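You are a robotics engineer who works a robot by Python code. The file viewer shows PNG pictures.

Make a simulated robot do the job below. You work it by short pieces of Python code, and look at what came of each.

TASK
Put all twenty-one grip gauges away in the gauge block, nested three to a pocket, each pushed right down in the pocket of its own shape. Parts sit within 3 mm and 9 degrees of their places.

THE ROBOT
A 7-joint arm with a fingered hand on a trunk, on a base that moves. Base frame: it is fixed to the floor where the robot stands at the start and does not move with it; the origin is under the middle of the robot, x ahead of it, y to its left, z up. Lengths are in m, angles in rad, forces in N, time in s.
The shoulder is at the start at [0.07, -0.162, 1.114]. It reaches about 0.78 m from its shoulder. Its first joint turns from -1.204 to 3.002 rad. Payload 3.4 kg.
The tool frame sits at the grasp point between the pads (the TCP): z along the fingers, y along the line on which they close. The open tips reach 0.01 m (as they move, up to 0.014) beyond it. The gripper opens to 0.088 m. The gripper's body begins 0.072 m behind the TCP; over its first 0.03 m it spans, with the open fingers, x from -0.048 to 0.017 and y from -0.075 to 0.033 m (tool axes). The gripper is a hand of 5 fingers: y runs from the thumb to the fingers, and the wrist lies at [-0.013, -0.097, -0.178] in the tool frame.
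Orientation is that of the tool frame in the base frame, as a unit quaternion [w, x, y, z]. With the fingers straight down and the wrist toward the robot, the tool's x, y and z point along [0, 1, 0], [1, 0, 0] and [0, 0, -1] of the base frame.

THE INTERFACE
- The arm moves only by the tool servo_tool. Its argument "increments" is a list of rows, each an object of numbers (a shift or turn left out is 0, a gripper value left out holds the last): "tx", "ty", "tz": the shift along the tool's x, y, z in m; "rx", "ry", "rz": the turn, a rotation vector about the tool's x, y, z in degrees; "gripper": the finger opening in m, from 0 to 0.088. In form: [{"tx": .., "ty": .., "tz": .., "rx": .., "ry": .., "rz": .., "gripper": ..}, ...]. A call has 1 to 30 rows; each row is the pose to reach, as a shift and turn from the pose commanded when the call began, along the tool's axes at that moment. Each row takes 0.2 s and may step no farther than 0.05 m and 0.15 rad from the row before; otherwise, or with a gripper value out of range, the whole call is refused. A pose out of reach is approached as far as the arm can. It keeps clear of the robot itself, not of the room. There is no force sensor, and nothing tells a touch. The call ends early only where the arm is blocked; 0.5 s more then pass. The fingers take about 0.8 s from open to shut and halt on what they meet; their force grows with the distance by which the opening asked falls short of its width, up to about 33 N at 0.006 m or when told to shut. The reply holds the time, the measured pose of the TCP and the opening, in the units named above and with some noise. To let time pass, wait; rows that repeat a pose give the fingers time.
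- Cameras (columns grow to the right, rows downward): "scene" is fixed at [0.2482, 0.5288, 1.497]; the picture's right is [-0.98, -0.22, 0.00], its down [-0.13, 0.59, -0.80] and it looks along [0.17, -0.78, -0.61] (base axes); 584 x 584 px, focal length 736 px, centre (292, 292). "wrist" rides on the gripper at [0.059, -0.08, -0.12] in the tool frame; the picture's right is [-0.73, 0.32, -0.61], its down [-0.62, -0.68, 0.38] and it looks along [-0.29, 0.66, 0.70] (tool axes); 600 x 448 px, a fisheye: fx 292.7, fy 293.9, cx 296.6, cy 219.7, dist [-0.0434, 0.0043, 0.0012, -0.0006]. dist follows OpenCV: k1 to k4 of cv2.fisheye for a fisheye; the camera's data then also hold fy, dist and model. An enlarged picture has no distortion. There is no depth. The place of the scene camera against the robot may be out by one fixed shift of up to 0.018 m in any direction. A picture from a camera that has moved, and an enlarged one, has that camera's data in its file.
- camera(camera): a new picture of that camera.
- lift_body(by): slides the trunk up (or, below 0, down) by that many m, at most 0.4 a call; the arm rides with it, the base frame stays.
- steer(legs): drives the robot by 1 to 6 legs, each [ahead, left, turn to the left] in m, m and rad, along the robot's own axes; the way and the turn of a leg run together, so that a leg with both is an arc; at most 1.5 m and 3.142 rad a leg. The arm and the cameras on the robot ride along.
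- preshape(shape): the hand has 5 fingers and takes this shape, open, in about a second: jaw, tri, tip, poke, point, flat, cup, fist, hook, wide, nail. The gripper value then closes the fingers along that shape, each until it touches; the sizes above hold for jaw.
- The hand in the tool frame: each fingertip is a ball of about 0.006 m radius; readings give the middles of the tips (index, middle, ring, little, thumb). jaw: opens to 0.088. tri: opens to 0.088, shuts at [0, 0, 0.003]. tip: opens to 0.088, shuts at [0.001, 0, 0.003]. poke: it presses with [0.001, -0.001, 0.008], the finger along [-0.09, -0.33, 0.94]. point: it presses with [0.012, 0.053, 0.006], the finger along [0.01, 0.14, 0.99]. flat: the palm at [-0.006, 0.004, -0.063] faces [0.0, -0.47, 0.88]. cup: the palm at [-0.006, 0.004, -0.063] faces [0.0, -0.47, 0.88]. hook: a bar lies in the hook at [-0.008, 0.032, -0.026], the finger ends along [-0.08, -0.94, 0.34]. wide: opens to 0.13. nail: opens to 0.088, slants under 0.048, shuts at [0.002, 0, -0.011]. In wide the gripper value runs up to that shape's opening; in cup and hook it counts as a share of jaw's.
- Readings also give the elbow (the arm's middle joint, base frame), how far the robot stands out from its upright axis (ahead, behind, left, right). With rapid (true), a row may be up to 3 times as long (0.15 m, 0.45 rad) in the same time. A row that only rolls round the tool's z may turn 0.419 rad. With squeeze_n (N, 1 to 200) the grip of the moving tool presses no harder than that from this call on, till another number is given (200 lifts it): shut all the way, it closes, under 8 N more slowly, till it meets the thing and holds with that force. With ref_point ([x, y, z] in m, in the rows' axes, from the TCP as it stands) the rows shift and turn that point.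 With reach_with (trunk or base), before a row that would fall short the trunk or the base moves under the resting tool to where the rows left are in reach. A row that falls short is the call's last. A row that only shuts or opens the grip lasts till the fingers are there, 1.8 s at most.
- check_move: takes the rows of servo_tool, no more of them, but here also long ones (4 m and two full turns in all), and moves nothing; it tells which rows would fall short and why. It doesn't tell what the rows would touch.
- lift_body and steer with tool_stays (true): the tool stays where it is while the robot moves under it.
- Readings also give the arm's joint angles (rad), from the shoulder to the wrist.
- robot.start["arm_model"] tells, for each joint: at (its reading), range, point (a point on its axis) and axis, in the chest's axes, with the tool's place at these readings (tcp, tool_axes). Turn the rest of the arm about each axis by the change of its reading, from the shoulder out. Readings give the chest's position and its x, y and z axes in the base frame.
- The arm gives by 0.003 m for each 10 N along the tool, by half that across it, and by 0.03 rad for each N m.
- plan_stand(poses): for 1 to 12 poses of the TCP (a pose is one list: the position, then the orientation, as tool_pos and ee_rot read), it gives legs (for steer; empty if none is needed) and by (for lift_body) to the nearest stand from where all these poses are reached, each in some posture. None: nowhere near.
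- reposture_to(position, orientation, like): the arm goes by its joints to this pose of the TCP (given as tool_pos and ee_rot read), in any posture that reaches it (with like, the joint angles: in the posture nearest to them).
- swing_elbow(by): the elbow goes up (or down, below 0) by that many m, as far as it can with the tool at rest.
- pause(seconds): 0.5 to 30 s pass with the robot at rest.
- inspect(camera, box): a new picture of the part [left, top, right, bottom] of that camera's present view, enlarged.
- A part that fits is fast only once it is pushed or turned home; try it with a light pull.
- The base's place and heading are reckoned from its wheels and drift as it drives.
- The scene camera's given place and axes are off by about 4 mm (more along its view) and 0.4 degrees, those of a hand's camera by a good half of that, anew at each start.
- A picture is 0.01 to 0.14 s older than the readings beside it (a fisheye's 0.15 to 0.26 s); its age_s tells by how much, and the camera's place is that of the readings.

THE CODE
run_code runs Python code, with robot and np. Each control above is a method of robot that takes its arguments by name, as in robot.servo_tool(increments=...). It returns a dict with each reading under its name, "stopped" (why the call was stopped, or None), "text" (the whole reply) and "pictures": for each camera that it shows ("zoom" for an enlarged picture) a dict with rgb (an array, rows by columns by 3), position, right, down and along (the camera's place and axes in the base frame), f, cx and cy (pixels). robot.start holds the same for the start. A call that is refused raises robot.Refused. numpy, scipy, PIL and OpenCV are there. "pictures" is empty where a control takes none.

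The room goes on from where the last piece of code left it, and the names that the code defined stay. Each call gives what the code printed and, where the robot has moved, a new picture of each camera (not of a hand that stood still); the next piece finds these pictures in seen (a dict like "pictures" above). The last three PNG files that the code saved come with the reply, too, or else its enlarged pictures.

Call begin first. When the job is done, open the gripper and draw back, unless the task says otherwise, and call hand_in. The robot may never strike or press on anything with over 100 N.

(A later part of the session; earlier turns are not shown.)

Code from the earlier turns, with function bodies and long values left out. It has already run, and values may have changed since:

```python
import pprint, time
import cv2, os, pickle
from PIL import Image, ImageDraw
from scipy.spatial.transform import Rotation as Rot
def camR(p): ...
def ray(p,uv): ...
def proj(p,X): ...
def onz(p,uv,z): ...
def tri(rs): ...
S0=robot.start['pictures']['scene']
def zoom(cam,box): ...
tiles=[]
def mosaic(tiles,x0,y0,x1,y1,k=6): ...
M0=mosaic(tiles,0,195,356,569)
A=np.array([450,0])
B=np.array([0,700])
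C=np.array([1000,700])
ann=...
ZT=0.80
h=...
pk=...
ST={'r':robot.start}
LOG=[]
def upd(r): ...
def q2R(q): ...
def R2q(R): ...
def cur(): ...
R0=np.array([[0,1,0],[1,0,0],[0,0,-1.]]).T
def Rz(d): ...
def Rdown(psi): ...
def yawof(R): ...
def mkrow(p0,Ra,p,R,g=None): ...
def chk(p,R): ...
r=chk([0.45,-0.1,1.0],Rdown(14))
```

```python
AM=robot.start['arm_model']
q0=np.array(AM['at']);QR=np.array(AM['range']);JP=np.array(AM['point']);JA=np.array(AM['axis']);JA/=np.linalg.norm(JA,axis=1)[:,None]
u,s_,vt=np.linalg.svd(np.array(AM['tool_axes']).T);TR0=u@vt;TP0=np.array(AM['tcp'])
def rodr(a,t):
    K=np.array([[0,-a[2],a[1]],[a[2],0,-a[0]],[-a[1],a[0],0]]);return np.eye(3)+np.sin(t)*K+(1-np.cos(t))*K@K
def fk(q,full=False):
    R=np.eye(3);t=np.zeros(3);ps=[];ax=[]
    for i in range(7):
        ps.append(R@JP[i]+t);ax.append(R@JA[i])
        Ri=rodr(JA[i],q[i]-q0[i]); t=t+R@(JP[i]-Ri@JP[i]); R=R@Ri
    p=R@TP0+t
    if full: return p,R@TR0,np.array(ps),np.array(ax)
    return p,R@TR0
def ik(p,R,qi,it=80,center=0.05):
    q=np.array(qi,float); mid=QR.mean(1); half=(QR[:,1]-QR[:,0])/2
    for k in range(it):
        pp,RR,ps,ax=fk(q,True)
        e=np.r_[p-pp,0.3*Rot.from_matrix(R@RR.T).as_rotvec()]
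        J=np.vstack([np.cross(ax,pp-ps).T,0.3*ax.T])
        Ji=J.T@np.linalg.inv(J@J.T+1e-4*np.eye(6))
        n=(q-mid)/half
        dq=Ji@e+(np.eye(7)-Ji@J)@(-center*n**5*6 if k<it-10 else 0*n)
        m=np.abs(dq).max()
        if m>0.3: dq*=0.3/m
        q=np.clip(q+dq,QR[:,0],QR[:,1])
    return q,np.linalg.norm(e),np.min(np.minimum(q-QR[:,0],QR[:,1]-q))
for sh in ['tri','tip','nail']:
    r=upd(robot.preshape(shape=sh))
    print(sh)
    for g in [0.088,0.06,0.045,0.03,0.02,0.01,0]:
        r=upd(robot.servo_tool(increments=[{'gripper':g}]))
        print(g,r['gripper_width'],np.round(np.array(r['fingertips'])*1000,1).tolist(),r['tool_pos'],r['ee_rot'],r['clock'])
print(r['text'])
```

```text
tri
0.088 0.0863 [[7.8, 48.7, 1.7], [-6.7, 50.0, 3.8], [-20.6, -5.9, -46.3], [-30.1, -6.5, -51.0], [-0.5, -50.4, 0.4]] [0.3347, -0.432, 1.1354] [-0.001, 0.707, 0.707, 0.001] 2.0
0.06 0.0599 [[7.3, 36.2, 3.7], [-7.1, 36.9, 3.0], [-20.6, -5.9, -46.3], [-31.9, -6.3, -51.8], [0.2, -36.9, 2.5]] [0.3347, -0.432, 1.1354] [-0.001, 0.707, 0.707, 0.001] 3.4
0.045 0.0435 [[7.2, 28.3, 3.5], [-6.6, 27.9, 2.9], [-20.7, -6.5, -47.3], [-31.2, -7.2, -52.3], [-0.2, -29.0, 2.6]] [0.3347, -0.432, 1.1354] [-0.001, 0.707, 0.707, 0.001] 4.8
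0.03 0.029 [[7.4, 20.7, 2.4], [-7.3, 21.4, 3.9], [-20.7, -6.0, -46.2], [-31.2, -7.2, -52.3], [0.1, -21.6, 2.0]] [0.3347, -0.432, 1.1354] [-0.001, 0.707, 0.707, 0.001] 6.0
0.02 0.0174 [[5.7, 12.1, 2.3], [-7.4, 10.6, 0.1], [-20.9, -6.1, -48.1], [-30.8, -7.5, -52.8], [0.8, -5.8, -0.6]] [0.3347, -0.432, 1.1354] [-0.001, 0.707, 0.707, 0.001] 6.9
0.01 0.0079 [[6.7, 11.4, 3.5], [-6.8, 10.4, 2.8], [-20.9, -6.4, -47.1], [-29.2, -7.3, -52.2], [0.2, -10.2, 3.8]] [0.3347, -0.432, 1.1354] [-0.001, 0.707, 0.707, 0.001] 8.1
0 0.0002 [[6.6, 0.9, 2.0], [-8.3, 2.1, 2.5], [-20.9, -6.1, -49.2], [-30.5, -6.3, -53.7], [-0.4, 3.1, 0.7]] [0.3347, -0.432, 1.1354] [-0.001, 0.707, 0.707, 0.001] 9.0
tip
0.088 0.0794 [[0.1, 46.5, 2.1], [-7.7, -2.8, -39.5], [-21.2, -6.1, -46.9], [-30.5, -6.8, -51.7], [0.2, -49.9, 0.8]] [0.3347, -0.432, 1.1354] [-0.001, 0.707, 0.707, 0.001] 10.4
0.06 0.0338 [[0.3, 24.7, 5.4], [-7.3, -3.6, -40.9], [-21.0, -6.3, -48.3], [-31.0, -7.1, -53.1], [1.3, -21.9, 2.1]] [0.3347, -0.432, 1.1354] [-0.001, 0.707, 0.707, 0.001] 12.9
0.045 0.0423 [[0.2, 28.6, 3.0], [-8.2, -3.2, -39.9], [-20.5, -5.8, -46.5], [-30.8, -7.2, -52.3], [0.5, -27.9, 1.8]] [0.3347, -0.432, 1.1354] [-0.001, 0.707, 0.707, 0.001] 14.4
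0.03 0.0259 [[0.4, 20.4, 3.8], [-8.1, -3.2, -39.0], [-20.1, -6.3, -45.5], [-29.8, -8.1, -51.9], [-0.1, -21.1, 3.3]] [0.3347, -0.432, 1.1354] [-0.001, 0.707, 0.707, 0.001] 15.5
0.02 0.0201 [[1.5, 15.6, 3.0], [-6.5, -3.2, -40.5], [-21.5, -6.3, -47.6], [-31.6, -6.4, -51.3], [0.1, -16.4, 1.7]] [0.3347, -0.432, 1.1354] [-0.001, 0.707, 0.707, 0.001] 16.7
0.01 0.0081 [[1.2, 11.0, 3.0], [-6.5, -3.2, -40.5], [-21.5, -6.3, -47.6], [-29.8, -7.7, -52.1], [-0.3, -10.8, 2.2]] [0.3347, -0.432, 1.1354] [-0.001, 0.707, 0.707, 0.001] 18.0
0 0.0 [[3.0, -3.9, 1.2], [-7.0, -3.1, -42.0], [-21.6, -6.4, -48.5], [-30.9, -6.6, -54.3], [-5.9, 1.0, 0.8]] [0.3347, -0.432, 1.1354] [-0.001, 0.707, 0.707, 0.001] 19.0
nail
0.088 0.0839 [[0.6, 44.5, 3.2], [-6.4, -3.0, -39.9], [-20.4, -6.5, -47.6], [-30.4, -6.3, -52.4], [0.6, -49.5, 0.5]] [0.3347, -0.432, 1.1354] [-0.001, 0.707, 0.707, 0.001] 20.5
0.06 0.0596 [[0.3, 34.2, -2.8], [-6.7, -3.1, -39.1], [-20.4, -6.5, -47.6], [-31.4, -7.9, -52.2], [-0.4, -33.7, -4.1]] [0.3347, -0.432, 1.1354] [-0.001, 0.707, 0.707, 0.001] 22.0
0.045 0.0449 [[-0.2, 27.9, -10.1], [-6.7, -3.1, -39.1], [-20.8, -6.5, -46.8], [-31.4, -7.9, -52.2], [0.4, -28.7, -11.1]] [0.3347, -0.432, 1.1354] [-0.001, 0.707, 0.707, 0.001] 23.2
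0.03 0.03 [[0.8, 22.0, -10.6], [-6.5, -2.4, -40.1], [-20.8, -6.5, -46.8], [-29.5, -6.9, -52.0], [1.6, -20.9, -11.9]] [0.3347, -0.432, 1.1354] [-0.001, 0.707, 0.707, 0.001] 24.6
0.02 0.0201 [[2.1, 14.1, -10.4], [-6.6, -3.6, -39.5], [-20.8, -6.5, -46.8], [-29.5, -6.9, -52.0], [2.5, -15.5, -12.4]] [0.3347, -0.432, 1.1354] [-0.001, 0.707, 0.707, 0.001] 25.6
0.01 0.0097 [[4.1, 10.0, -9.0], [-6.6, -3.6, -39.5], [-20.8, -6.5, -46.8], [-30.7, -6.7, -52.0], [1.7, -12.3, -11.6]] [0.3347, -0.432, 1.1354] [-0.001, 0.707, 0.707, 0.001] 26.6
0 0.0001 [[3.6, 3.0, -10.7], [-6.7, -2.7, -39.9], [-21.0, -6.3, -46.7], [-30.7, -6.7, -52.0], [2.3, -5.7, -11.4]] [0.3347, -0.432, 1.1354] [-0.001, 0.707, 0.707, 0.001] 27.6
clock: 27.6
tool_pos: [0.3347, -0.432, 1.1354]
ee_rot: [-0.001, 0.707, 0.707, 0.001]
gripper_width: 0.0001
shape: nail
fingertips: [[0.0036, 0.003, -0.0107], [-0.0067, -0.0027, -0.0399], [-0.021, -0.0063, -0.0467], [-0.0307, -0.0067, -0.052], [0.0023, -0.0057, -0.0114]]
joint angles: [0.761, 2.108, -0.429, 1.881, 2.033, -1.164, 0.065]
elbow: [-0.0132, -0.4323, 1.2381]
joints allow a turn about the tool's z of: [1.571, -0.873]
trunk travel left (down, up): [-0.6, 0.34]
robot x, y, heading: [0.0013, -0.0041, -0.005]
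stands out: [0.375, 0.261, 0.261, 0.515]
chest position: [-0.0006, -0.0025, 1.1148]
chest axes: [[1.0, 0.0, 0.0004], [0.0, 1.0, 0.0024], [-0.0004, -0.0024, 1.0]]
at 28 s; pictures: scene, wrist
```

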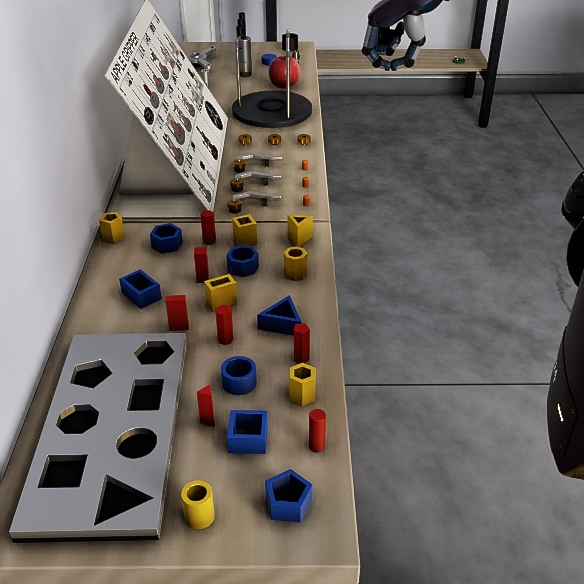

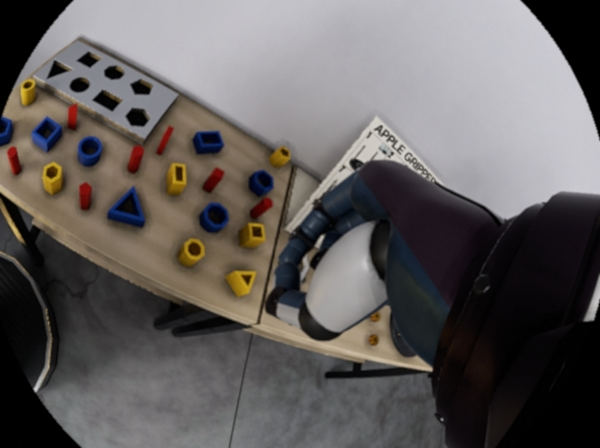

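```python
def ft(r=None):
    r=r or ST['r']; return np.round(np.array(r['fingertips'])*1000,1)
r=upd(robot.servo_tool(increments=[{'gripper':0.06}]))
r=upd(robot.preshape(shape='tip'))
for g in [0.088,0.06,0.07,0.06,0.05,0.04,0.035,0.03,0.04]:
    r=upd(robot.servo_tool(increments=[{'gripper':g}]))
    print(g,r['gripper_width'],ft()[[0,4]].tolist(),r['clock'],end=' | ')
    r=upd(robot.pause(seconds=1))
    print(r['gripper_width'],ft()[[0,4]].tolist(),r['clock'])
t=time.time()
rng=np.random.default_rng(0)
# postures that reach a typical pose
for dz in [-0.3,-0.2,-0.1]:
    sols=[]
    for k in range(30):
        q,e,m=ik(np.array([0.52,-0.25,dz]),Rdown(20),rng.uniform(QR[:,0],QR[:,1]))
        if e<1e-3 and not any(np.abs(q-s).max()<0.3 for s in sols):
            sols.append(q); print(dz,q.round(2),round(m,2),'elbow',fk(q,True)[2][3])
print(time.time()-t)
```

```text
0.088 0.0769 [[1.0, 48.8, 1.0], [0.2, -50.8, 0.5]] 30.1 | 0.0769 [[1.0, 48.8, 1.0], [0.2, -50.8, 0.5]] 31.3
0.06 0.0585 [[0.0, 34.0, 3.3], [1.1, -33.9, 3.0]] 33.0 | 0.0599 [[-0.1, 36.7, 2.8], [0.2, -36.0, 2.5]] 34.0
0.07 0.0703 [[0.2, 39.8, 2.8], [-0.1, -41.9, 3.3]] 34.5 | 0.0703 [[0.2, 39.8, 2.8], [-0.1, -41.9, 3.3]] 35.5
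0.06 0.0614 [[0.1, 35.3, 4.7], [-0.2, -36.3, 2.8]] 36.7 | 0.0617 [[-0.4, 35.7, 5.3], [0.0, -37.0, 2.8]] 37.7
0.05 0.0496 [[-0.4, 30.4, 3.2], [-0.2, -32.1, 3.6]] 39.1 | 0.05 [[-0.4, 30.4, 3.2], [-0.2, -32.1, 3.6]] 40.1
0.04 0.0381 [[0.2, 25.9, 2.1], [-1.1, -25.9, 1.3]] 41.0 | 0.0403 [[0.2, 25.9, 2.1], [-1.1, -25.9, 1.3]] 42.0
0.035 0.0311 [[-0.1, 22.1, 4.3], [0.3, -23.2, 3.3]] 43.0 | 0.0315 [[-0.1, 22.1, 4.3], [-0.8, -23.8, 2.8]] 44.0
0.03 0.0294 [[0.3, 22.5, 2.7], [-0.4, -22.4, 3.3]] 44.4 | 0.0293 [[-0.3, 20.9, 4.1], [-0.4, -22.4, 3.3]] 45.4
0.04 0.0378 [[0.0, 25.5, 3.6], [-0.3, -27.6, 3.3]] 46.0 | 0.0381 [[0.0, 25.5, 3.6], [-0.3, -27.6, 3.3]] 47.0
-0.3 [ 1.74 -0.29  2.25  1.77 -0.93 -1.17 -2.12] 0.12 elbow [ 0.3718 -0.0931  0.0342]
-0.3 [-1.11  2.33  0.36  1.77  0.58 -0.19  1.47] 0.04 elbow [ 0.28   -0.3752  0.0753]
-0.3 [ 1.32  1.13 -1.67  1.77 -2.05  0.68 -2.64] 0.36 elbow [ 0.2213 -0.4269 -0.0409]
-0.3 [ 0.92  1.1  -1.14  1.77  1.05 -0.85  0.36] 0.56 elbow [ 0.2068 -0.4234 -0.0876]
-0.3 [ 1.81 -0.23  2.35  1.77  2.18  1.09  0.96] 0.17 elbow [ 0.3722 -0.1082  0.0519]
-0.2 [-0.73  2.55  0.04  1.86  0.65  0.02  1.65] 0.01 elbow [ 0.2626 -0.3296  0.1743]
-0.2 [-0.72  2.57  0.03  1.86 -2.   -0.03 -1.97] 0.0 elbow [ 0.2639 -0.3262  0.1761]
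-0.2 [-0.82  2.23  0.41  1.86  1.5  -0.37  0.57] 0.33 elbow [ 0.2343 -0.3955  0.1165]
-0.2 [ 1.4   1.19 -1.43  1.86  1.27 -0.96  0.4 ] 0.45 elbow [ 0.211  -0.4348 -0.0195]
-0.2 [ 2.09 -0.25  2.34  1.86  1.92  1.07  1.09] 0.15 elbow [ 0.345  -0.1029  0.1335]
-0.2 [ 1.58  1.19 -1.67  1.86 -1.84  0.88 -2.72] 0.28 elbow [ 0.2123 -0.4349  0.0001]
-0.2 [-0.8   2.28  0.34  1.86 -1.62  0.31 -2.56] 0.29 elbow [ 0.2381 -0.3871  0.1274]
-0.1 [ 2.32 -0.27  2.29  1.83  1.63  1.09  1.33] 0.13 elbow [ 0.3057 -0.0964  0.1928]
-0.1 [-0.65  2.16  0.58  1.83  1.8  -0.68  0.31] 0.4 elbow [ 0.2021 -0.4062  0.1337]
-0.1 [ 1.79  1.17 -1.58  1.83  1.49 -1.12  0.35] 0.29 elbow [ 0.214  -0.4321  0.0322]
-0.1 [ 1.85  1.17 -1.66  1.83 -1.63  1.09 -2.79] 0.21 elbow [ 0.2128 -0.4319  0.0388]
-0.1 [ 2.3  -0.29  2.27  1.83 -1.5  -1.11 -1.81] 0.12 elbow [ 0.308  -0.0925  0.1886]
-0.1 [-0.69  2.13  0.64  1.83 -1.38  0.72 -2.82] 0.19 elbow [ 0.2024 -0.4107  0.1247]
3.9543955326080322
at 47 s; pictures: scene, wrist
```

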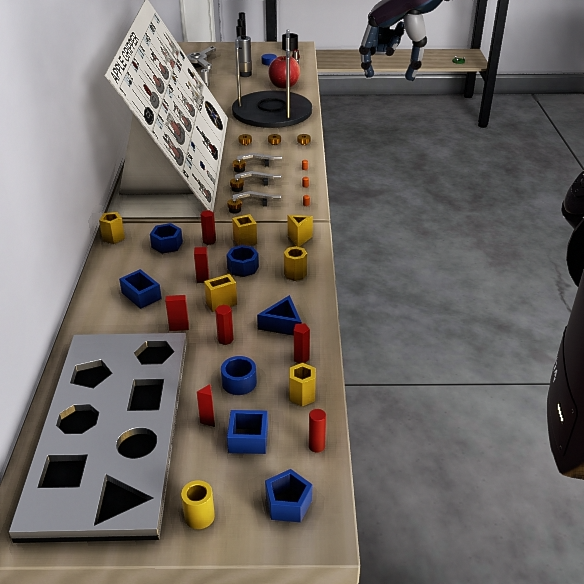

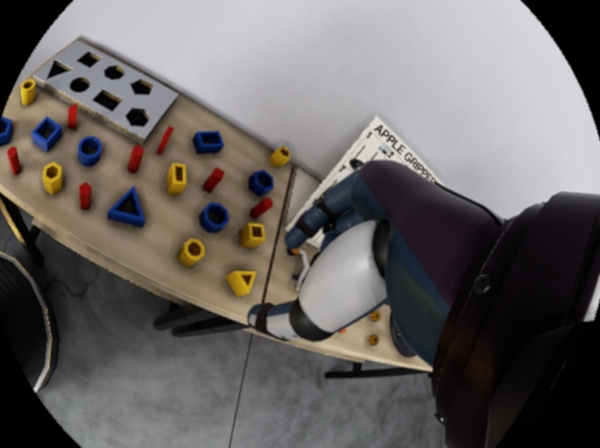

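```python
QN=np.array([0.92,1.1,-1.14,1.77,1.05,-0.85,0.36])
def yawrange(p,mmin=0.12):
    ok=[]
    for sgn in (1,-1):
        q,e,m=ik(p,Rdown(20),QN,it=40)
        for psi in range(20,20+sgn*130,sgn*10):
            q,e,m=ik(p,Rdown(psi),q,it=22)
            if e<2e-3 and m>mmin and q[3]>0.45: ok.append(psi)
    return (min(ok),max(ok)) if ok else None
t=time.time()
for dz in [-0.28]:
    for x in [0.3,0.4,0.5,0.6,0.7]:
        print(dz,x,[(y,yawrange(np.array([x,y,dz]))) for y in [0.1,0,-0.1,-0.2,-0.3,-0.4,-0.5]])
print(time.time()-t)
```

```text
-0.28 0.3 [(0.1, (50, 140)), (0, (90, 140)), (-0.1, (90, 140)), (-0.2, (70, 120)), (-0.3, (30, 140)), (-0.4, (-30, 90)), (-0.5, (-80, 70))]
-0.28 0.4 [(0.1, (20, 140)), (0, (20, 140)), (-0.1, (30, 140)), (-0.2, (10, 120)), (-0.3, (-20, 90)), (-0.4, (-40, 70)), (-0.5, (-60, 50))]
-0.28 0.5 [(0.1, (-10, 120)), (0, (-10, 120)), (-0.1, (0, 110)), (-0.2, (-10, 100)), (-0.3, (-30, 80)), (-0.4, (-40, 60)), (-0.5, (-60, 40))]
-0.28 0.6 [(0.1, (-20, 80)), (0, (-30, 90)), (-0.1, (-30, 90)), (-0.2, (-40, 80)), (-0.3, (-50, 60)), (-0.4, (-60, 30)), (-0.5, (-80, 0))]
-0.28 0.7 [(0.1, None), (0, (-10, 20)), (-0.1, (-40, 30)), (-0.2, (-50, 20)), (-0.3, (-40, 0)), (-0.4, None), (-0.5, None)]
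13.612091779708862
at 47 s; pictures: none, as the robot has not moved
```

```python
def chest():
    r=ST['r']; return np.array(r['chest position']),np.array(r['chest axes']).T
def ikb(p,R,qi=None,**k):
    c,Cm=chest(); return ik(Cm.T@(np.asarray(p)-c),Cm.T@R,ST['r']['joint angles'] if qi is None else qi,**k)
pt=np.array([0.48,-0.22,1.05])
q,e,m=ikb(pt,Rdown(25),QN); print(q,e,m)
qa=np.array(ST['r']['joint angles'])
for s in np.linspace(0,1,6):
    p,R,ps,ax=fk(qa+(q-qa)*s,True); print(p+chest()[0],R[:,2],ps[3]+chest()[0])
r=upd(robot.reposture_to(position=pt.tolist(),orientation=R2q(Rdown(25)),like=q.tolist()))
print(r['text'])
```

```text
[ 1.9547  1.1861 -1.6347  1.9742  1.5812 -1.1798  0.3964] 1.4238085718734691e-16 0.23387670672999405
[ 0.3353 -0.4294  1.1384] [ 0.0016  0.0004 -1.    ] [-0.0133 -0.4326  1.2408]
[ 0.356  -0.4186  1.0882] [ 0.0131  0.1446 -0.9894] [ 0.0062 -0.4573  1.1834]
[ 0.3913 -0.3804  1.0531] [-0.0019  0.2276 -0.9738] [ 0.0476 -0.4697  1.142 ]
[ 0.4287 -0.3259  1.0375] [-0.0273  0.2317 -0.9724] [ 0.1018 -0.4699  1.1245]
[ 0.459  -0.2683  1.0385] [-0.035   0.1521 -0.9877] [ 0.1572 -0.4586  1.1336]
[ 0.48   -0.2202  1.0503] [-0.0004 -0.0024 -1.    ] [ 0.2025 -0.437   1.1673]
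clock: 49.8
tool_pos: [0.4801, -0.2192, 1.0506]
ee_rot: [-0.002, 0.536, 0.844, 0.001]
gripper_width: 0.0381
shape: tip
fingertips: [[0.0, 0.0255, 0.0036], [-0.0063, -0.0029, -0.0396], [-0.021, -0.0058, -0.0455], [-0.0308, -0.0065, -0.0516], [-0.0003, -0.0276, 0.0033]]
joint angles: [1.321, 1.133, -0.925, 2.007, 1.405, -1.398, 0.389]
elbow: [0.219, -0.432, 1.117]
trunk travel left (down, up): [-0.6, 0.34]
robot x, y, heading: [0.0013, -0.0041, -0.005]
stands out: [0.523, 0.261, 0.261, 0.508]
chest position: [0.0006, -0.0029, 1.1395]
chest axes: [[1.0, 0.0001, -0.0006], [-0.0001, 1.0, 0.0021], [0.0006, -0.0021, 1.0]]
at 50 s; pictures: scene, wrist
```

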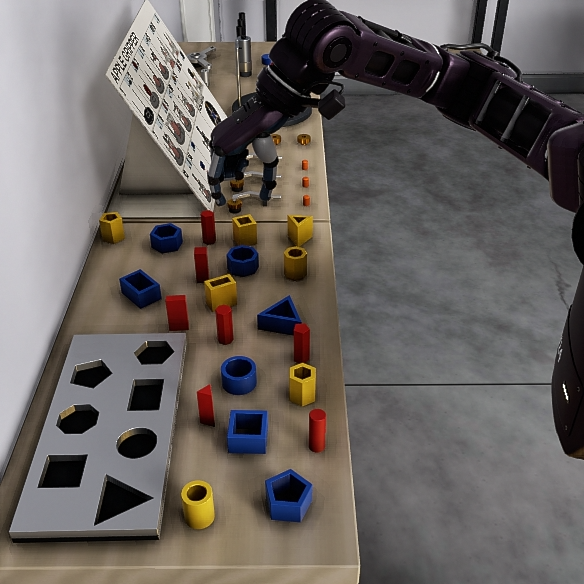

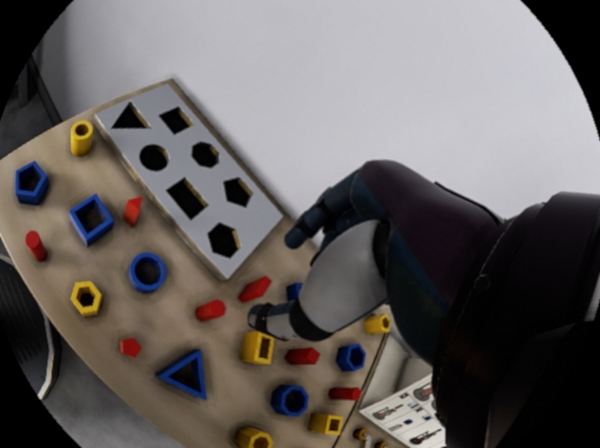

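```python
z1=zoom('scene',[195,110,305,220])
z2=zoom('wrist',[130,160,280,310])
z3=zoom('wrist',[220,220,320,320])
for z in (z2,z3): print({a:(b if a!='rgb' else b.shape) for a,b in z.items()})
p,R=cur()
print('cam in tool',R.T@(z2['position']-p)); print(R.T@camR(z2))
```

```text
{'position': array([ 0.3825, -0.2003,  1.1713]), 'right': array([ 0.6004, -0.5249,  0.6034]), 'down': array([-0.3546, -0.8511, -0.3873]), 'along': array([ 0.7168,  0.0186, -0.697 ]), 'f': 960.9, 'cx': 654.5, 'cy': 237.0, 'age_s': 0.198, 'rgb': (600, 600, 3)}
{'position': array([ 0.3825, -0.2003,  1.1713]), 'right': array([ 0.6004, -0.5249,  0.6034]), 'down': array([-0.3546, -0.8511, -0.3873]), 'along': array([ 0.7168,  0.0186, -0.697 ]), 'f': 1637.1, 'cx': 461.7, 'cy': -1.7, 'age_s': 0.198, 'rgb': (600, 600, 3)}
cam in tool [ 0.0591 -0.0804 -0.1204]
[[-0.7276 -0.6212 -0.2911]
 [ 0.32   -0.6826  0.657 ]
 [-0.6068  0.3849  0.6954]]
at 50 s; pictures: 079_zoom.png, 080_zoom.png, 081_zoom.png
```

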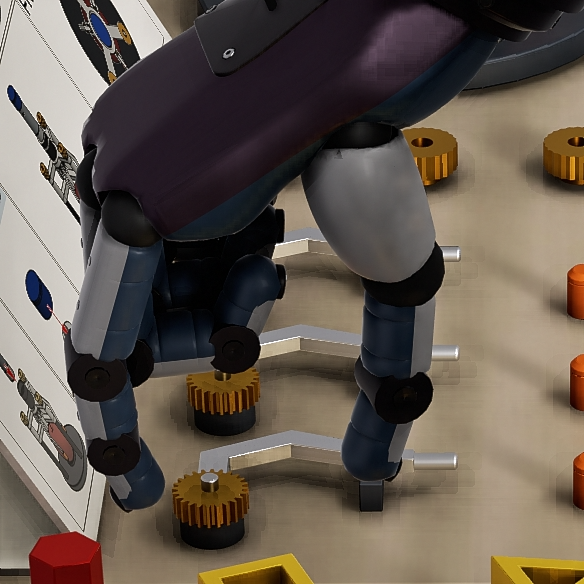

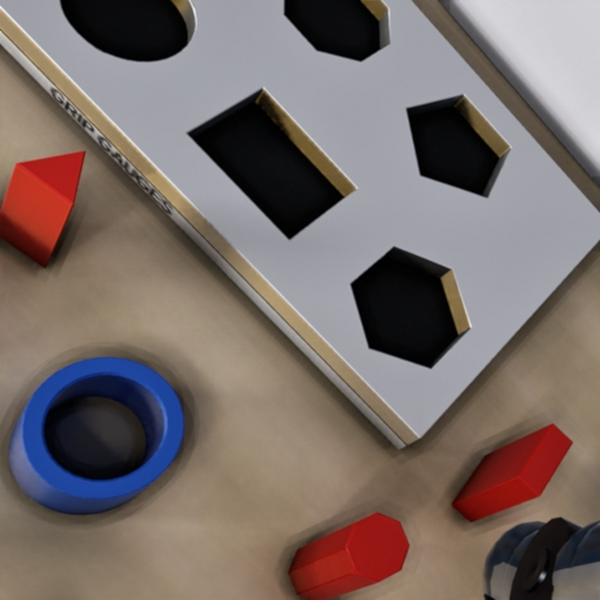

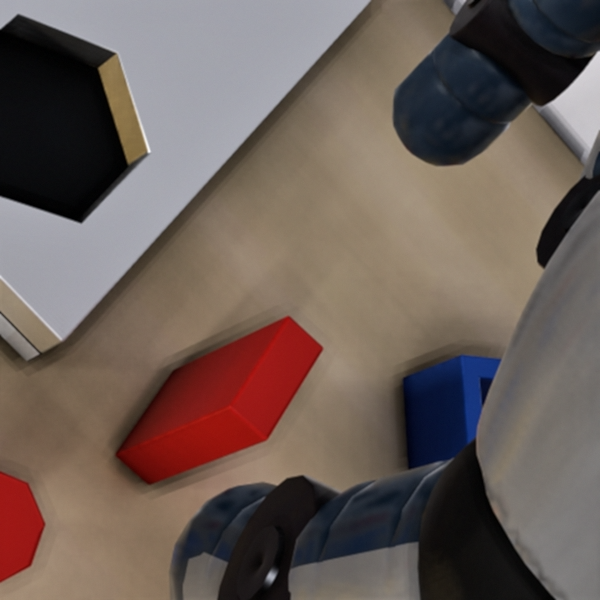

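```python
CMD={}
def sync(): CMD['p'],CMD['R']=cur()
def move(p=None,R=None,g=None,v=0.03,w=7.0,hold=1,**kw):
    """straight move of the commanded pose; v m/row, w deg/row peak"""
    pa,Ra=CMD['p'],CMD['R']
    p=pa.copy() if p is None else np.asarray(p,float); R=Ra if R is None else R
    rv=Rot.from_matrix(Ra.T@R).as_rotvec()
    n=max(np.linalg.norm(p-pa)/v,np.degrees(np.linalg.norm(rv))/w)
    if n<=1: ss=[1.0]
    else:
        N=int(np.ceil(n*1.3))+1; t=(np.arange(N)+0.5)/N
        vv=np.minimum(1,np.minimum(t,1-t)/0.22); ss=list(np.cumsum(vv)/vv.sum())
    ss+= [1.0]*hold
    r=None
    for i in range(0,len(ss),30):
        pb,Rb=CMD['p'],CMD['R']
        P=[(pa+(p-pa)*s,Ra@Rot.from_rotvec(rv*s).as_matrix()) for s in ss[i:i+30]]
        r=upd(robot.servo_tool(increments=[mkrow(pb,Rb,a,b,g) for a,b in P],**kw))
        CMD['p'],CMD['R']=P[-1]
        pm,Rm=cur()
        if r.get('stopped') or np.linalg.norm(pm-CMD['p'])>0.012 or 'short' in r['text']:
            print('MOVE PROBLEM',r['text']); sync(); raise RuntimeError('move problem')
    return r
def err():
    pm,Rm=cur(); return np.round((pm-CMD['p'])*1000,1),np.round(np.degrees(Rot.from_matrix(Rm@CMD['R'].T).as_rotvec()),2)
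CMD['p'],CMD['R']=pt.copy(),Rdown(25)
print(err())
t=time.time()
r=move([0.48,-0.22,0.97],Rdown(25)); print(err(),time.time()-t); print(r['text'])
for i in range(3):
    r=upd(robot.pause(seconds=0.5)); print(err())
```

```text
(array([0.1, 0.8, 0.6]), array([0.22, 0.13, 0.16]))
(array([-1. ,  0.7, -0.3]), array([0.22, 0.13, 0.16])) 1.2831356525421143
clock: 51.2
tool_pos: [0.479, -0.2193, 0.9697]
ee_rot: [-0.002, 0.536, 0.844, 0.001]
gripper_width: 0.0381
shape: tip
fingertips: [[0.0, 0.0255, 0.0036], [-0.0063, -0.0029, -0.0396], [-0.021, -0.0058, -0.0455], [-0.0308, -0.0065, -0.0516], [-0.0003, -0.0276, 0.0033]]
joint angles: [1.269, 1.211, -1.168, 2.063, 1.281, -1.129, 0.431]
elbow: [0.1985, -0.4406, 1.1096]
joints allow a turn about the tool's z of: [1.92, -1.571]
trunk travel left (down, up): [-0.626, 0.314]
robot x, y, heading: [0.0013, -0.0041, -0.005]
stands out: [0.521, 0.261, 0.261, 0.514]
chest position: [0.0015, -0.0022, 1.1379]
chest axes: [[1.0, 0.0, -0.0005], [0.0, 1.0, 0.0022], [0.0005, -0.0022, 1.0]]
(array([-0.9,  0.5, -0.3]), array([0.22, 0.13, 0.16]))
(array([-0.9,  0.5, -0.3]), array([0.22, 0.13, 0.16]))
(array([-0.9,  0.5, -0.3]), array([0.22, 0.13, 0.16]))
at 53 s; pictures: scene, wrist
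```

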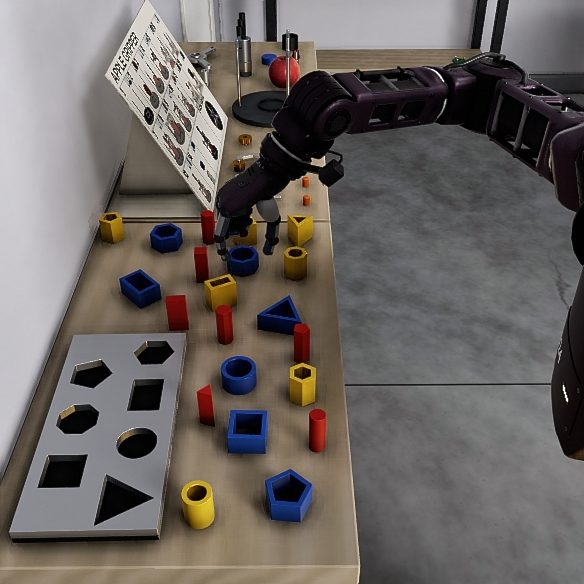

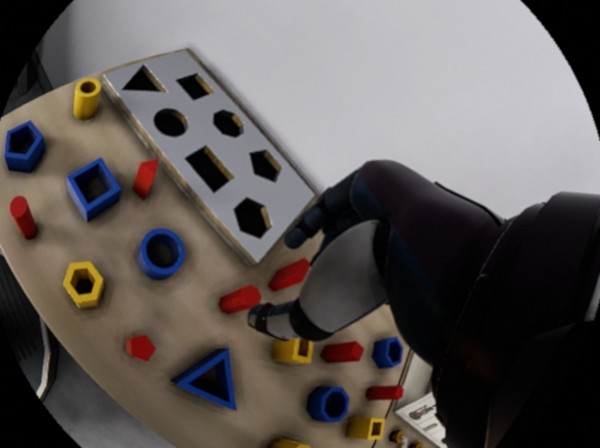

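```python
from scipy.ndimage import map_coordinates, gaussian_filter, gaussian_filter1d
HH={'B':0.0277,'Y':0.0416,'R':0.0556}
def nsides(k): return {'R':4,'C':48}.get(k) or int(k)
def poly(k,a,b=None):
    n=nsides(k)
    if k=='R': return np.array([[a,-b],[a,b],[-a,b],[-a,-b]])
    t=(np.arange(n)-0.5)*2*np.pi/n
    r=a if k=='C' else a/np.cos(np.pi/n)
    return r*np.c_[np.cos(t),np.sin(t)]
def rings(o):
    k=o['k']; Po=poly(k,o['a'],o.get('b'))
    Pi=poly(k,o['a']-o['w'],o['b']-o['w'] if k=='R' else None) if o.get('w') else None
    return Po,Pi
def colmask(rgb,c):
    r,g,b=[rgb[...,i].astype(float) for i in range(3)]
    if c=='R': return (r>1.9*g+5)&(r>1.9*b+5)
    if c=='Y': return (r>1.9*b+12)&(g>1.55*b+6)&(g>0.52*r)&(g<1.05*r)
    if c=='B': return (b>1.9*r+6)&(b>1.45*g+3)
    if c=='P': return (b>70)&(b>0.85*r)&(b<1.3*r)
    return np.ones(r.shape,bool)
def samples(o,cam,step=0.0012,bottom=True):
    """rows: ring(0 outer,1 inner), i, j, t, zfrac, type(0 silhouette,1 inner edge), vertical flag, sign"""
    Po,Pi=rings(o); n=len(Po); c=o['R'].T@(cam-o['p']); out=[]
    E=np.roll(Po,-1,0)-Po; L=np.linalg.norm(E,axis=1); N=np.c_[E[:,1],-E[:,0]]/L[:,None]
    d=c[:2]-(Po+E/2); cosf=(d*N).sum(1)/np.linalg.norm(np.c_[d,np.full(n,c[2]-o['h'])],axis=1); fr=cosf>0
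    def ts(l):
        if o['k']=='C': return [0.25,0.75] if l>1.5*step else [0.5]
        m=max(2,int((l-0.002)/step)); return np.linspace(0.0012/l,1-0.0012/l,m)
    for i in range(n):
        j=(i+1)%n
        for t in ts(L[i]):
            if o['c']=='P': out.append((0,i,j,t,1,0,0,-1)); continue
            if not fr[i] or cosf[i]>0.06: out.append((0,i,j,t,1,int(fr[i]),0,1))
            if bottom and fr[i] and cosf[i]>0.06: out.append((0,i,j,t,0,0,0,-1))
        if o['c']!='P' and (fr[i] or fr[i-1]):
            sil=fr[i]!=fr[i-1]
            if sil or (o['k'] not in 'C' and min(cosf[i],cosf[i-1])>0.1):
                for z in np.linspace(0.06,0.94,int(o['h']/step)): out.append((0,i,i,0,z,int(not sil),1,1 if fr[i] else -1))
        if Pi is not None:
            for t in ts(np.linalg.norm(Pi[j]-Pi[i])): out.append((1,i,j,t,1,0,0,-1))
    return np.array(out,float)
def spts(o,S,tan=False):
    Po,Pi=rings(o); Rg=np.array([Po,Po if Pi is None else Pi]); r,i,j=S[:,0].astype(int),S[:,1].astype(int),S[:,2].astype(int)
    a,b=Rg[r,i],Rg[r,j]; X=np.c_[a+(b-a)*S[:,3:4],S[:,4]*o['h']]@o['R'].T+o['p']
    if not tan: return X
    T=np.c_[b-a,S[:,6]]; T/=np.linalg.norm(T,axis=1)[:,None]
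    return X,(T*S[:,7:8])@o['R'].T
def occluded(X,cam,o,pad=0.0008):
    Po=poly(o['k'],o['a']+pad,(o.get('b') or 0)+pad); E=np.roll(Po,-1,0)-Po; N=np.c_[E[:,1],-E[:,0]]; N/=np.linalg.norm(N,axis=1)[:,None]
    Nn=np.vstack([np.c_[N,np.zeros(len(N))],[0,0,1],[0,0,-1]]); dd=np.r_[(N*Po).sum(1),o['h']+pad,0]
    a=(X-o['p'])@o['R']; c=o['R'].T@(cam-o['p']); D=c-a
    num=dd-a@Nn.T; den=D@Nn.T
    with np.errstate(divide='ignore',invalid='ignore'): t=num/den
    t0=np.where(den<0,t,-np.inf).max(1); t1=np.where(den>0,t,np.inf).min(1)
    return (t1>np.maximum(t0,0))&(t0<1)
def prep(P):
    if 'F' not in P:
        P['F']=gaussian_filter(np.sqrt(P['rgb'].astype(np.float32)/255+0.02),(0.8,0.8,0))
    return P['F']
def pin(P,X):
    c=(X-P['position'])@P['Rc']; return np.stack([P['cx']+P['f']*c[...,0]/c[...,2],P['cy']+P['f']*c[...,1]/c[...,2]],-1)
def measure(P,o,win,others=(),bottom=True,step=0.0012,zmin=None):
    """win in m. returns S, uv measured, normals, px size"""
    cam=P['position']; S=samples(o,cam,step,bottom); X,T=spts(o,S,True)
    dep=((X-cam)@P['Rc'])[:,2]
    if dep.min()<0.02: return None
    uv=pin(P,X); Hh,Ww=P['rgb'].shape[:2]; px=np.median(dep)/P['f']
    w=max(3,int(np.ceil(win/px))); mg=6
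    ok=(uv[:,0]>mg)&(uv[:,0]<Ww-mg)&(uv[:,1]>mg)&(uv[:,1]<Hh-mg)
    if zmin is not None: ok&=X[:,2]>zmin
    if ok.sum()<5: return None
    for oo in others:
        if oo is not o and oo['c']!='P' and np.linalg.norm(oo['p'][:2]-o['p'][:2])<0.16: ok&=~occluded(X,cam,oo)
    if ok.sum()<5: return None
    S,X,T,uv=S[ok],X[ok],T[ok],uv[ok]
    t=pin(P,X+T*1e-4)-uv; t/=np.linalg.norm(t,axis=1)[:,None]
    nrm=np.c_[-t[:,1],t[:,0]]   # points away from the material
    F=prep(P); off=max(3,int(0.0009/px)); ks=np.arange(-w-2,w+3); 
    prof=0
    for a in (-2,0,2):
        G=uv[:,None,:]+nrm[:,None,:]*ks[None,:,None]+a*t[:,None,:]-0.5
        prof=prof+np.stack([cv2.remap(F[...,c],G[...,0].astype(np.float32),G[...,1].astype(np.float32),cv2.INTER_LINEAR,borderMode=cv2.BORDER_REPLICATE) for c in range(3)],-1)/3
    g=np.linalg.norm(prof[:,2:]-prof[:,:-2],axis=2)/2; kk=ks[1:-1]
    def cm(d):
        G=uv[:,None,:]+nrm[:,None,:]*(kk[None,:,None]+d)
        return colmask(P['rgb'][np.clip(G[...,1].astype(int),0,Hh-1),np.clip(G[...,0].astype(int),0,Ww-1)],o['c'])
    valid=cm(-off)&(cm(off)|(S[:,5:6]==0))
    pk=np.zeros_like(valid); pk[:,1:-1]=(g[:,1:-1]>=g[:,:-2])&(g[:,1:-1]>=g[:,2:])
    sc=np.where(valid&pk,g*np.exp(-0.5*(kk/(0.8*w))**2),0); b=sc.argmax(1); I=np.arange(len(b))
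    good=(sc[I,b]>0)&(g[I,b]>0.006); b=np.clip(b,1,len(kk)-2)
    den=g[I,b-1]-2*g[I,b]+g[I,b+1]; d=kk[b]+np.where(den<-1e-9,0.5*(g[I,b-1]-g[I,b+1])/np.minimum(den,-1e-9),0)
    m=uv+nrm*d[:,None]
    good&=(m[:,0]>3)&(m[:,0]<Ww-3)&(m[:,1]>3)&(m[:,1]<Hh-3)
    if good.sum()<5: return None
    wt=np.where(S[:,5]==1,0.6,1.0)*np.where(S[:,4]==0,0.6,1.0)
    return dict(S=S[good],m=m[good],n=nrm[good],px=px,wt=wt[good],tot=len(S))
def resid(P,o,M): return ((pin(P,spts(o,M['S']))-M['m'])*M['n']).sum(1)*M['px']*1000*M['wt']
def draw(P,objs,Ms=(),scale=1):
    im=P['rgb'].copy()
    if scale!=1: im=cv2.resize(im,None,fx=scale,fy=scale,interpolation=cv2.INTER_CUBIC)
    for o in objs:
        X=spts(o,samples(o,P['position'],0.001))
        if (((X-P['position'])@P['Rc'])[:,2]).min()<0.02: continue
        for u in pin(P,X)*scale:
            if np.abs(u).max()<1e4: cv2.circle(im,(int((u[0]-.5)*16),int((u[1]-.5)*16)),16,(0,255,0),-1,cv2.LINE_AA,4)
    for M in Ms:
        if M:
            for u in M['m']*scale: cv2.circle(im,(int((u[0]-.5)*16),int((u[1]-.5)*16)),12,(255,0,255),-1,cv2.LINE_AA,4)
    return im
def save(im,name): Image.fromarray(im).save(name)
def oyaw(o): return np.degrees(np.arctan2(o['R'][1,0],o['R'][0,0]))
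# initial models from the hand-marked corners
OB={}
def init(name,V,z0,h):
    c=V.mean(0); n=len(V); mid=(V+np.roll(V,1,0))/2-c; ap=np.linalg.norm(mid[:,:2],axis=1); an=np.arctan2(mid[:,1],mid[:,0])
    o=dict(name=name,c=name[0],k=name[1],h=h,p=np.array([c[0],c[1],z0]))
    if name[1]=='R':
        i=ap.argmin(); o['a']=(ap[i]+ap[(i+2)%4])/2; o['b']=(ap[(i+1)%4]+ap[(i+3)%4])/2; y=(np.degrees(an[i])+90)%180-90
    else:
        o['a']=ap.mean(); y=np.degrees(np.angle(np.exp(1j*n*an).sum())/n)
    o['R']=Rz(y); o['w']=0.0056 if name[0] in 'BY' else None; OB[name]=o
for n,(o,top,bot) in ann.items():
    if n!='BLK': init(n,np.array([onz(M0,o+t,ZT+HH[n[0]]) for t in top]),ZT,HH[n[0]])
for n,top in pk.items(): init(n,np.array([onz(M0,B+t,ZT+0.0197) for t in top]),ZT+0.0077,0.012)
for n,uv,a in [('BC',C+(431,337),0.0235),('YC',C+(181,1087),0.017),('RC',C+(905,619),0.0104),('PC',B+(820,787),0.0246)]:
    h=HH.get(n[0],0.012); z0=ZT+(0.0077 if n[0]=='P' else 0); c=onz(M0,uv,z0+h)
    OB[n]=dict(name=n,c=n[0],k='C',h=h,a=a,w=0.0056 if n[0] in 'BY' else None,p=np.array([c[0],c[1],z0]),R=np.eye(3))
M0['Rc']=camR(M0)
t=time.time()
Ms=[measure(M0,o,0.0012,OB.values()) for o in OB.values()]; print(time.time()-t)
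for o,M in zip(OB.values(),Ms):
    r=resid(M0,o,M); print(o['name'],len(r),M['tot'],np.median(np.abs(r)).round(2),o['p'],round(oyaw(o),1),round(o['a']*1000,1))
im=draw(M0,OB.values(),Ms)
save(im[:1100,450:2100],'a.png'); save(im[800:2100,:2100],'b.png')
```

```text
2.4089460372924805
Y5 201 271 0.28 [ 0.7798 -0.447   0.8   ] 4.2 15.6
B6 268 362 0.2 [ 0.6821 -0.4457  0.8   ] 0.6 23.1
R6 162 247 0.23 [ 0.6156 -0.473   0.8   ] 1.5 9.5
Y4 222 283 0.23 [ 0.5558 -0.4858  0.8   ] 35.5 15.6
Y3 227 309 0.26 [ 0.4664 -0.5106  0.8   ] 36.3 12.2
R4 52 139 0.22 [ 0.5922 -0.3649  0.8   ] 16.5 9.4
B8 265 363 0.11 [ 0.5382 -0.4091  0.8   ] -4.7 23.6
Y8 253 338 0.16 [ 0.4512 -0.4106  0.8   ] -13.1 16.9
BR 290 391 0.1 [ 0.6718 -0.3026  0.8   ] 54.2 18.8
YR 225 297 0.08 [ 0.5447 -0.3107  0.8   ] -50.2 12.5
RR 109 163 0.55 [ 0.5891 -0.2425  0.8   ] -70.3 5.9
R8 206 290 0.13 [ 0.515  -0.2316  0.8   ] -7.6 10.3
B3 278 330 0.07 [ 0.442  -0.2818  0.8   ] -32.3 18.9
R5 97 194 0.12 [ 0.4006 -0.2162  0.8   ] 1.9 9.2
Y6 190 262 0.14 [ 0.3843 -0.1458  0.8   ] 12.1 16.4
R3 59 148 0.15 [ 0.4899 -0.0755  0.8   ] -35.7 5.8
B4 242 290 0.17 [ 0.4337 -0.0582  0.8   ] 10.9 22.4
B5 224 359 0.11 [0.3647 0.0249 0.8   ] 24.7 22.5
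P6 126 126 0.1 [ 0.5956 -0.1636  0.8077] -16.0 24.0
P5 130 130 0.06 [ 0.6624 -0.1056  0.8077] 14.1 23.5
PR 152 152 0.11 [ 0.5767 -0.0857  0.8077] 14.0 20.1
P8 120 120 0.08 [ 0.6434 -0.0274  0.8077] 13.6 24.6
P4 148 148 0.15 [0.6245 0.0506 0.8077] 13.9 23.7
P3 168 168 0.22 [0.5471 0.0731 0.8077] 13.8 20.3
BC 185 278 0.27 [ 0.4717 -0.151   0.8   ] 0.0 23.5
YC 178 254 0.52 [0.4573 0.0622 0.8   ] 0.0 17.0
RC 61 160 0.57 [ 0.3494 -0.0653  0.8   ] 0.0 10.4
PC 96 96 0.48 [ 0.5576 -0.0071  0.8077] 0.0 24.6
at 53 s; pictures: a.png
```

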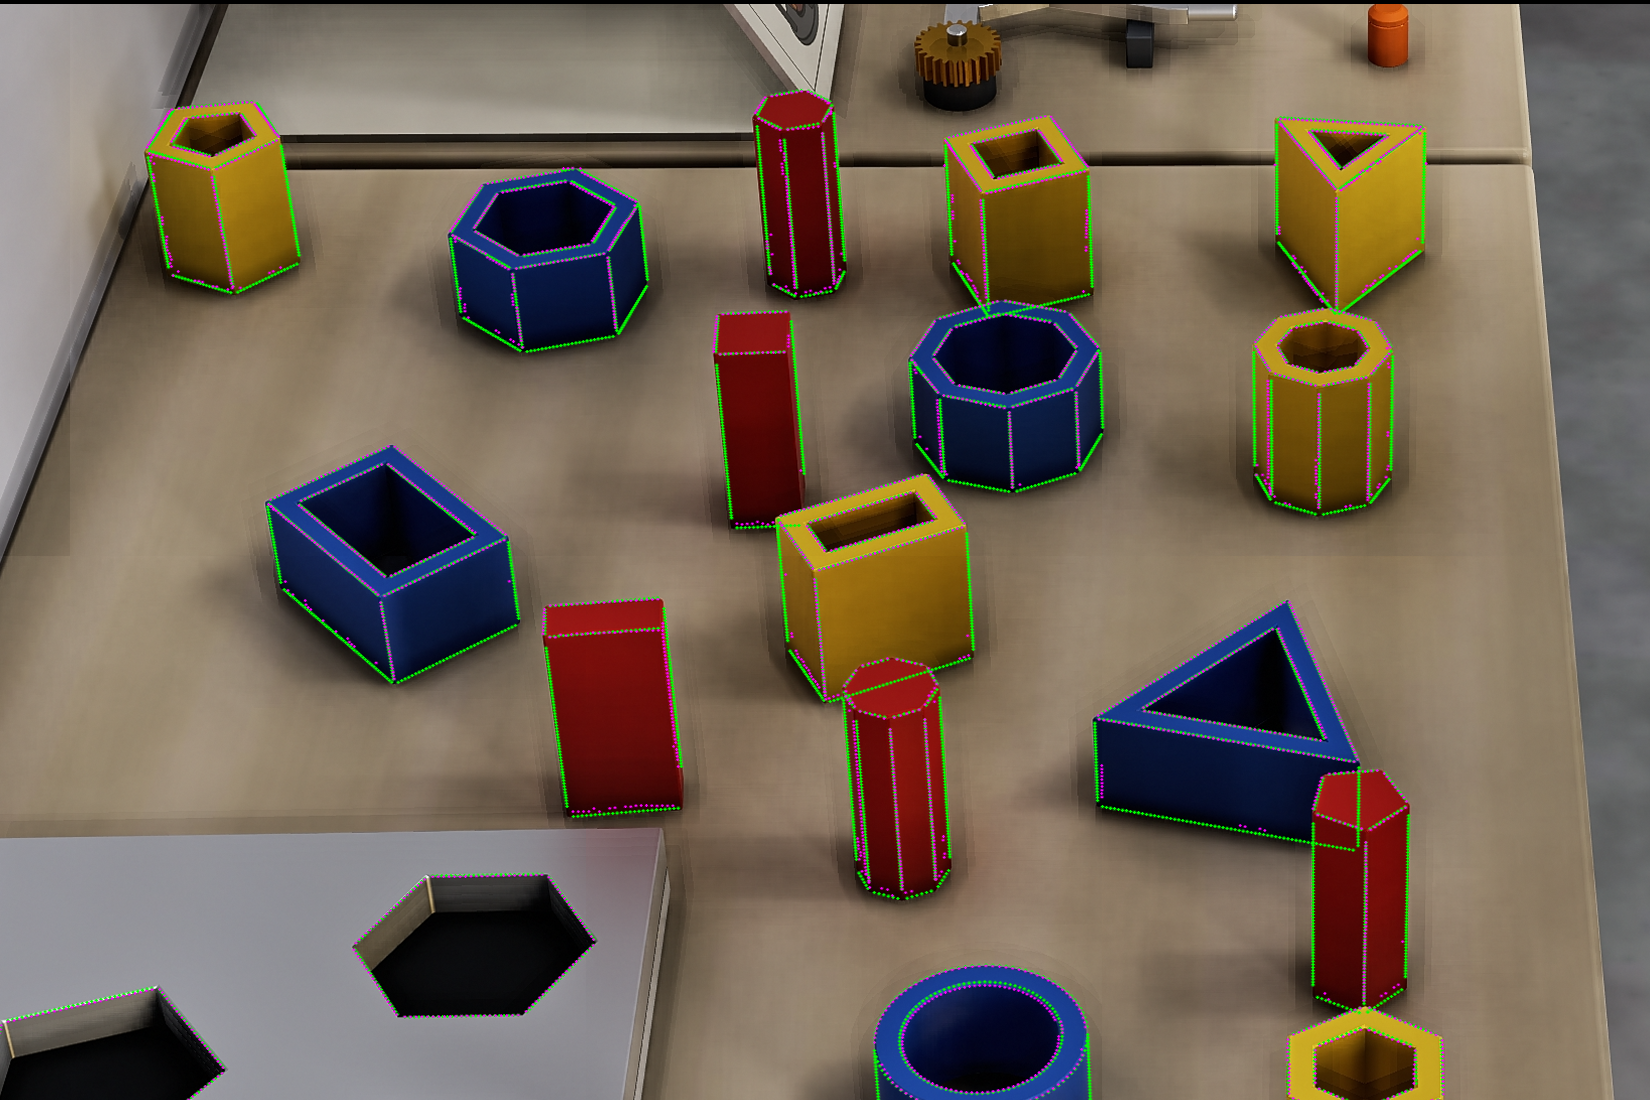

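```python
_samples=samples
def samples(o,cam,step=0.0012,bottom=True):
    S=_samples(o,cam,step,bottom)
    f=(S[:,6]==1)|(S[:,4]==0); S[f,7]*=-1
    return S
def grab(cam,box):
    z=dict(zoom(cam,box)); z['Rc']=camR(z); z['position']=np.array(z['position']); z['cam']=cam; z['nom']=(z['position'].copy(),z['Rc'].copy()); return z
def wpic():
    return robot.camera(camera='wrist')['pictures']['wrist']
VIEWS=[]
def collect(boxes):
    r=upd(robot.pause(seconds=0.6))
    tl=[grab('wrist',b) for b in boxes]
    VIEWS.append(dict(tiles=tl,read=dict(LOG[-1]),cmd=(CMD['p'].copy(),CMD['R'].copy())))
    print(len(VIEWS),err(),ST['r']['joint angles'],ST['r']['chest position'])
BX=[[140,110,290,260],[130,240,280,390],[250,60,400,210],[40,130,170,260]]
collect(BX)
t=time.time()
for p,psi in [([0.53,-0.13,0.93],14),([0.58,-0.03,0.91],14),([0.52,0.03,0.92],55),([0.45,-0.05,0.93],60),([0.56,-0.12,0.92],-15),([0.62,-0.2,0.92],10)]:
    move(p,Rdown(psi)); collect(BX)
print(time.time()-t)
```

```text
1 (array([-0.9,  0.6, -0.2]), array([0.22, 0.13, 0.16])) [1.269, 1.211, -1.166, 2.063, 1.281, -1.129, 0.429] [0.0016, -0.0021, 1.138]
2 (array([ 0.9, -0.5,  0. ]), array([ 0.27, -0.21,  0.13])) [1.286, 0.859, -1.304, 1.948, 0.937, -1.239, 0.864] [0.0009, -0.0022, 1.1388]
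3 (array([-1.1,  2. , -0.8]), array([ 0.18, -0.14,  0.13])) [1.328, 0.501, -1.398, 1.642, 0.853, -1.227, 0.941] [0.0008, -0.0019, 1.1402]
4 (array([ 0. , -0.1,  1.1]), array([-0.11,  0.03, -0.17])) [1.361, 0.501, -1.415, 1.709, 1.232, -1.023, 0.269] [0.0001, -0.0013, 1.1373]
5 (array([ 1. ,  1.1, -0.3]), array([ 0.14,  0.08, -0.02])) [1.342, 0.834, -1.393, 2.058, 1.328, -1.011, 0.187] [-0.0002, -0.0017, 1.1378]
6 (array([-1.2, -1.2,  0.9]), array([-0.09, -0.07, -0.21])) [1.484, 0.67, -1.593, 1.815, 0.838, -1.431, 1.478] [0.0016, -0.0013, 1.1394]
7 (array([ 0.4, -0.2, -0.8]), array([ 0.18, -0.15, -0.02])) [1.47, 0.81, -1.553, 1.47, 1.154, -0.948, 0.611] [0.0017, -0.0017, 1.1394]
64.57985806465149
at 69 s; pictures: scene, wrist, 125_zoom.png, 126_zoom.png, 127_zoom.png
```

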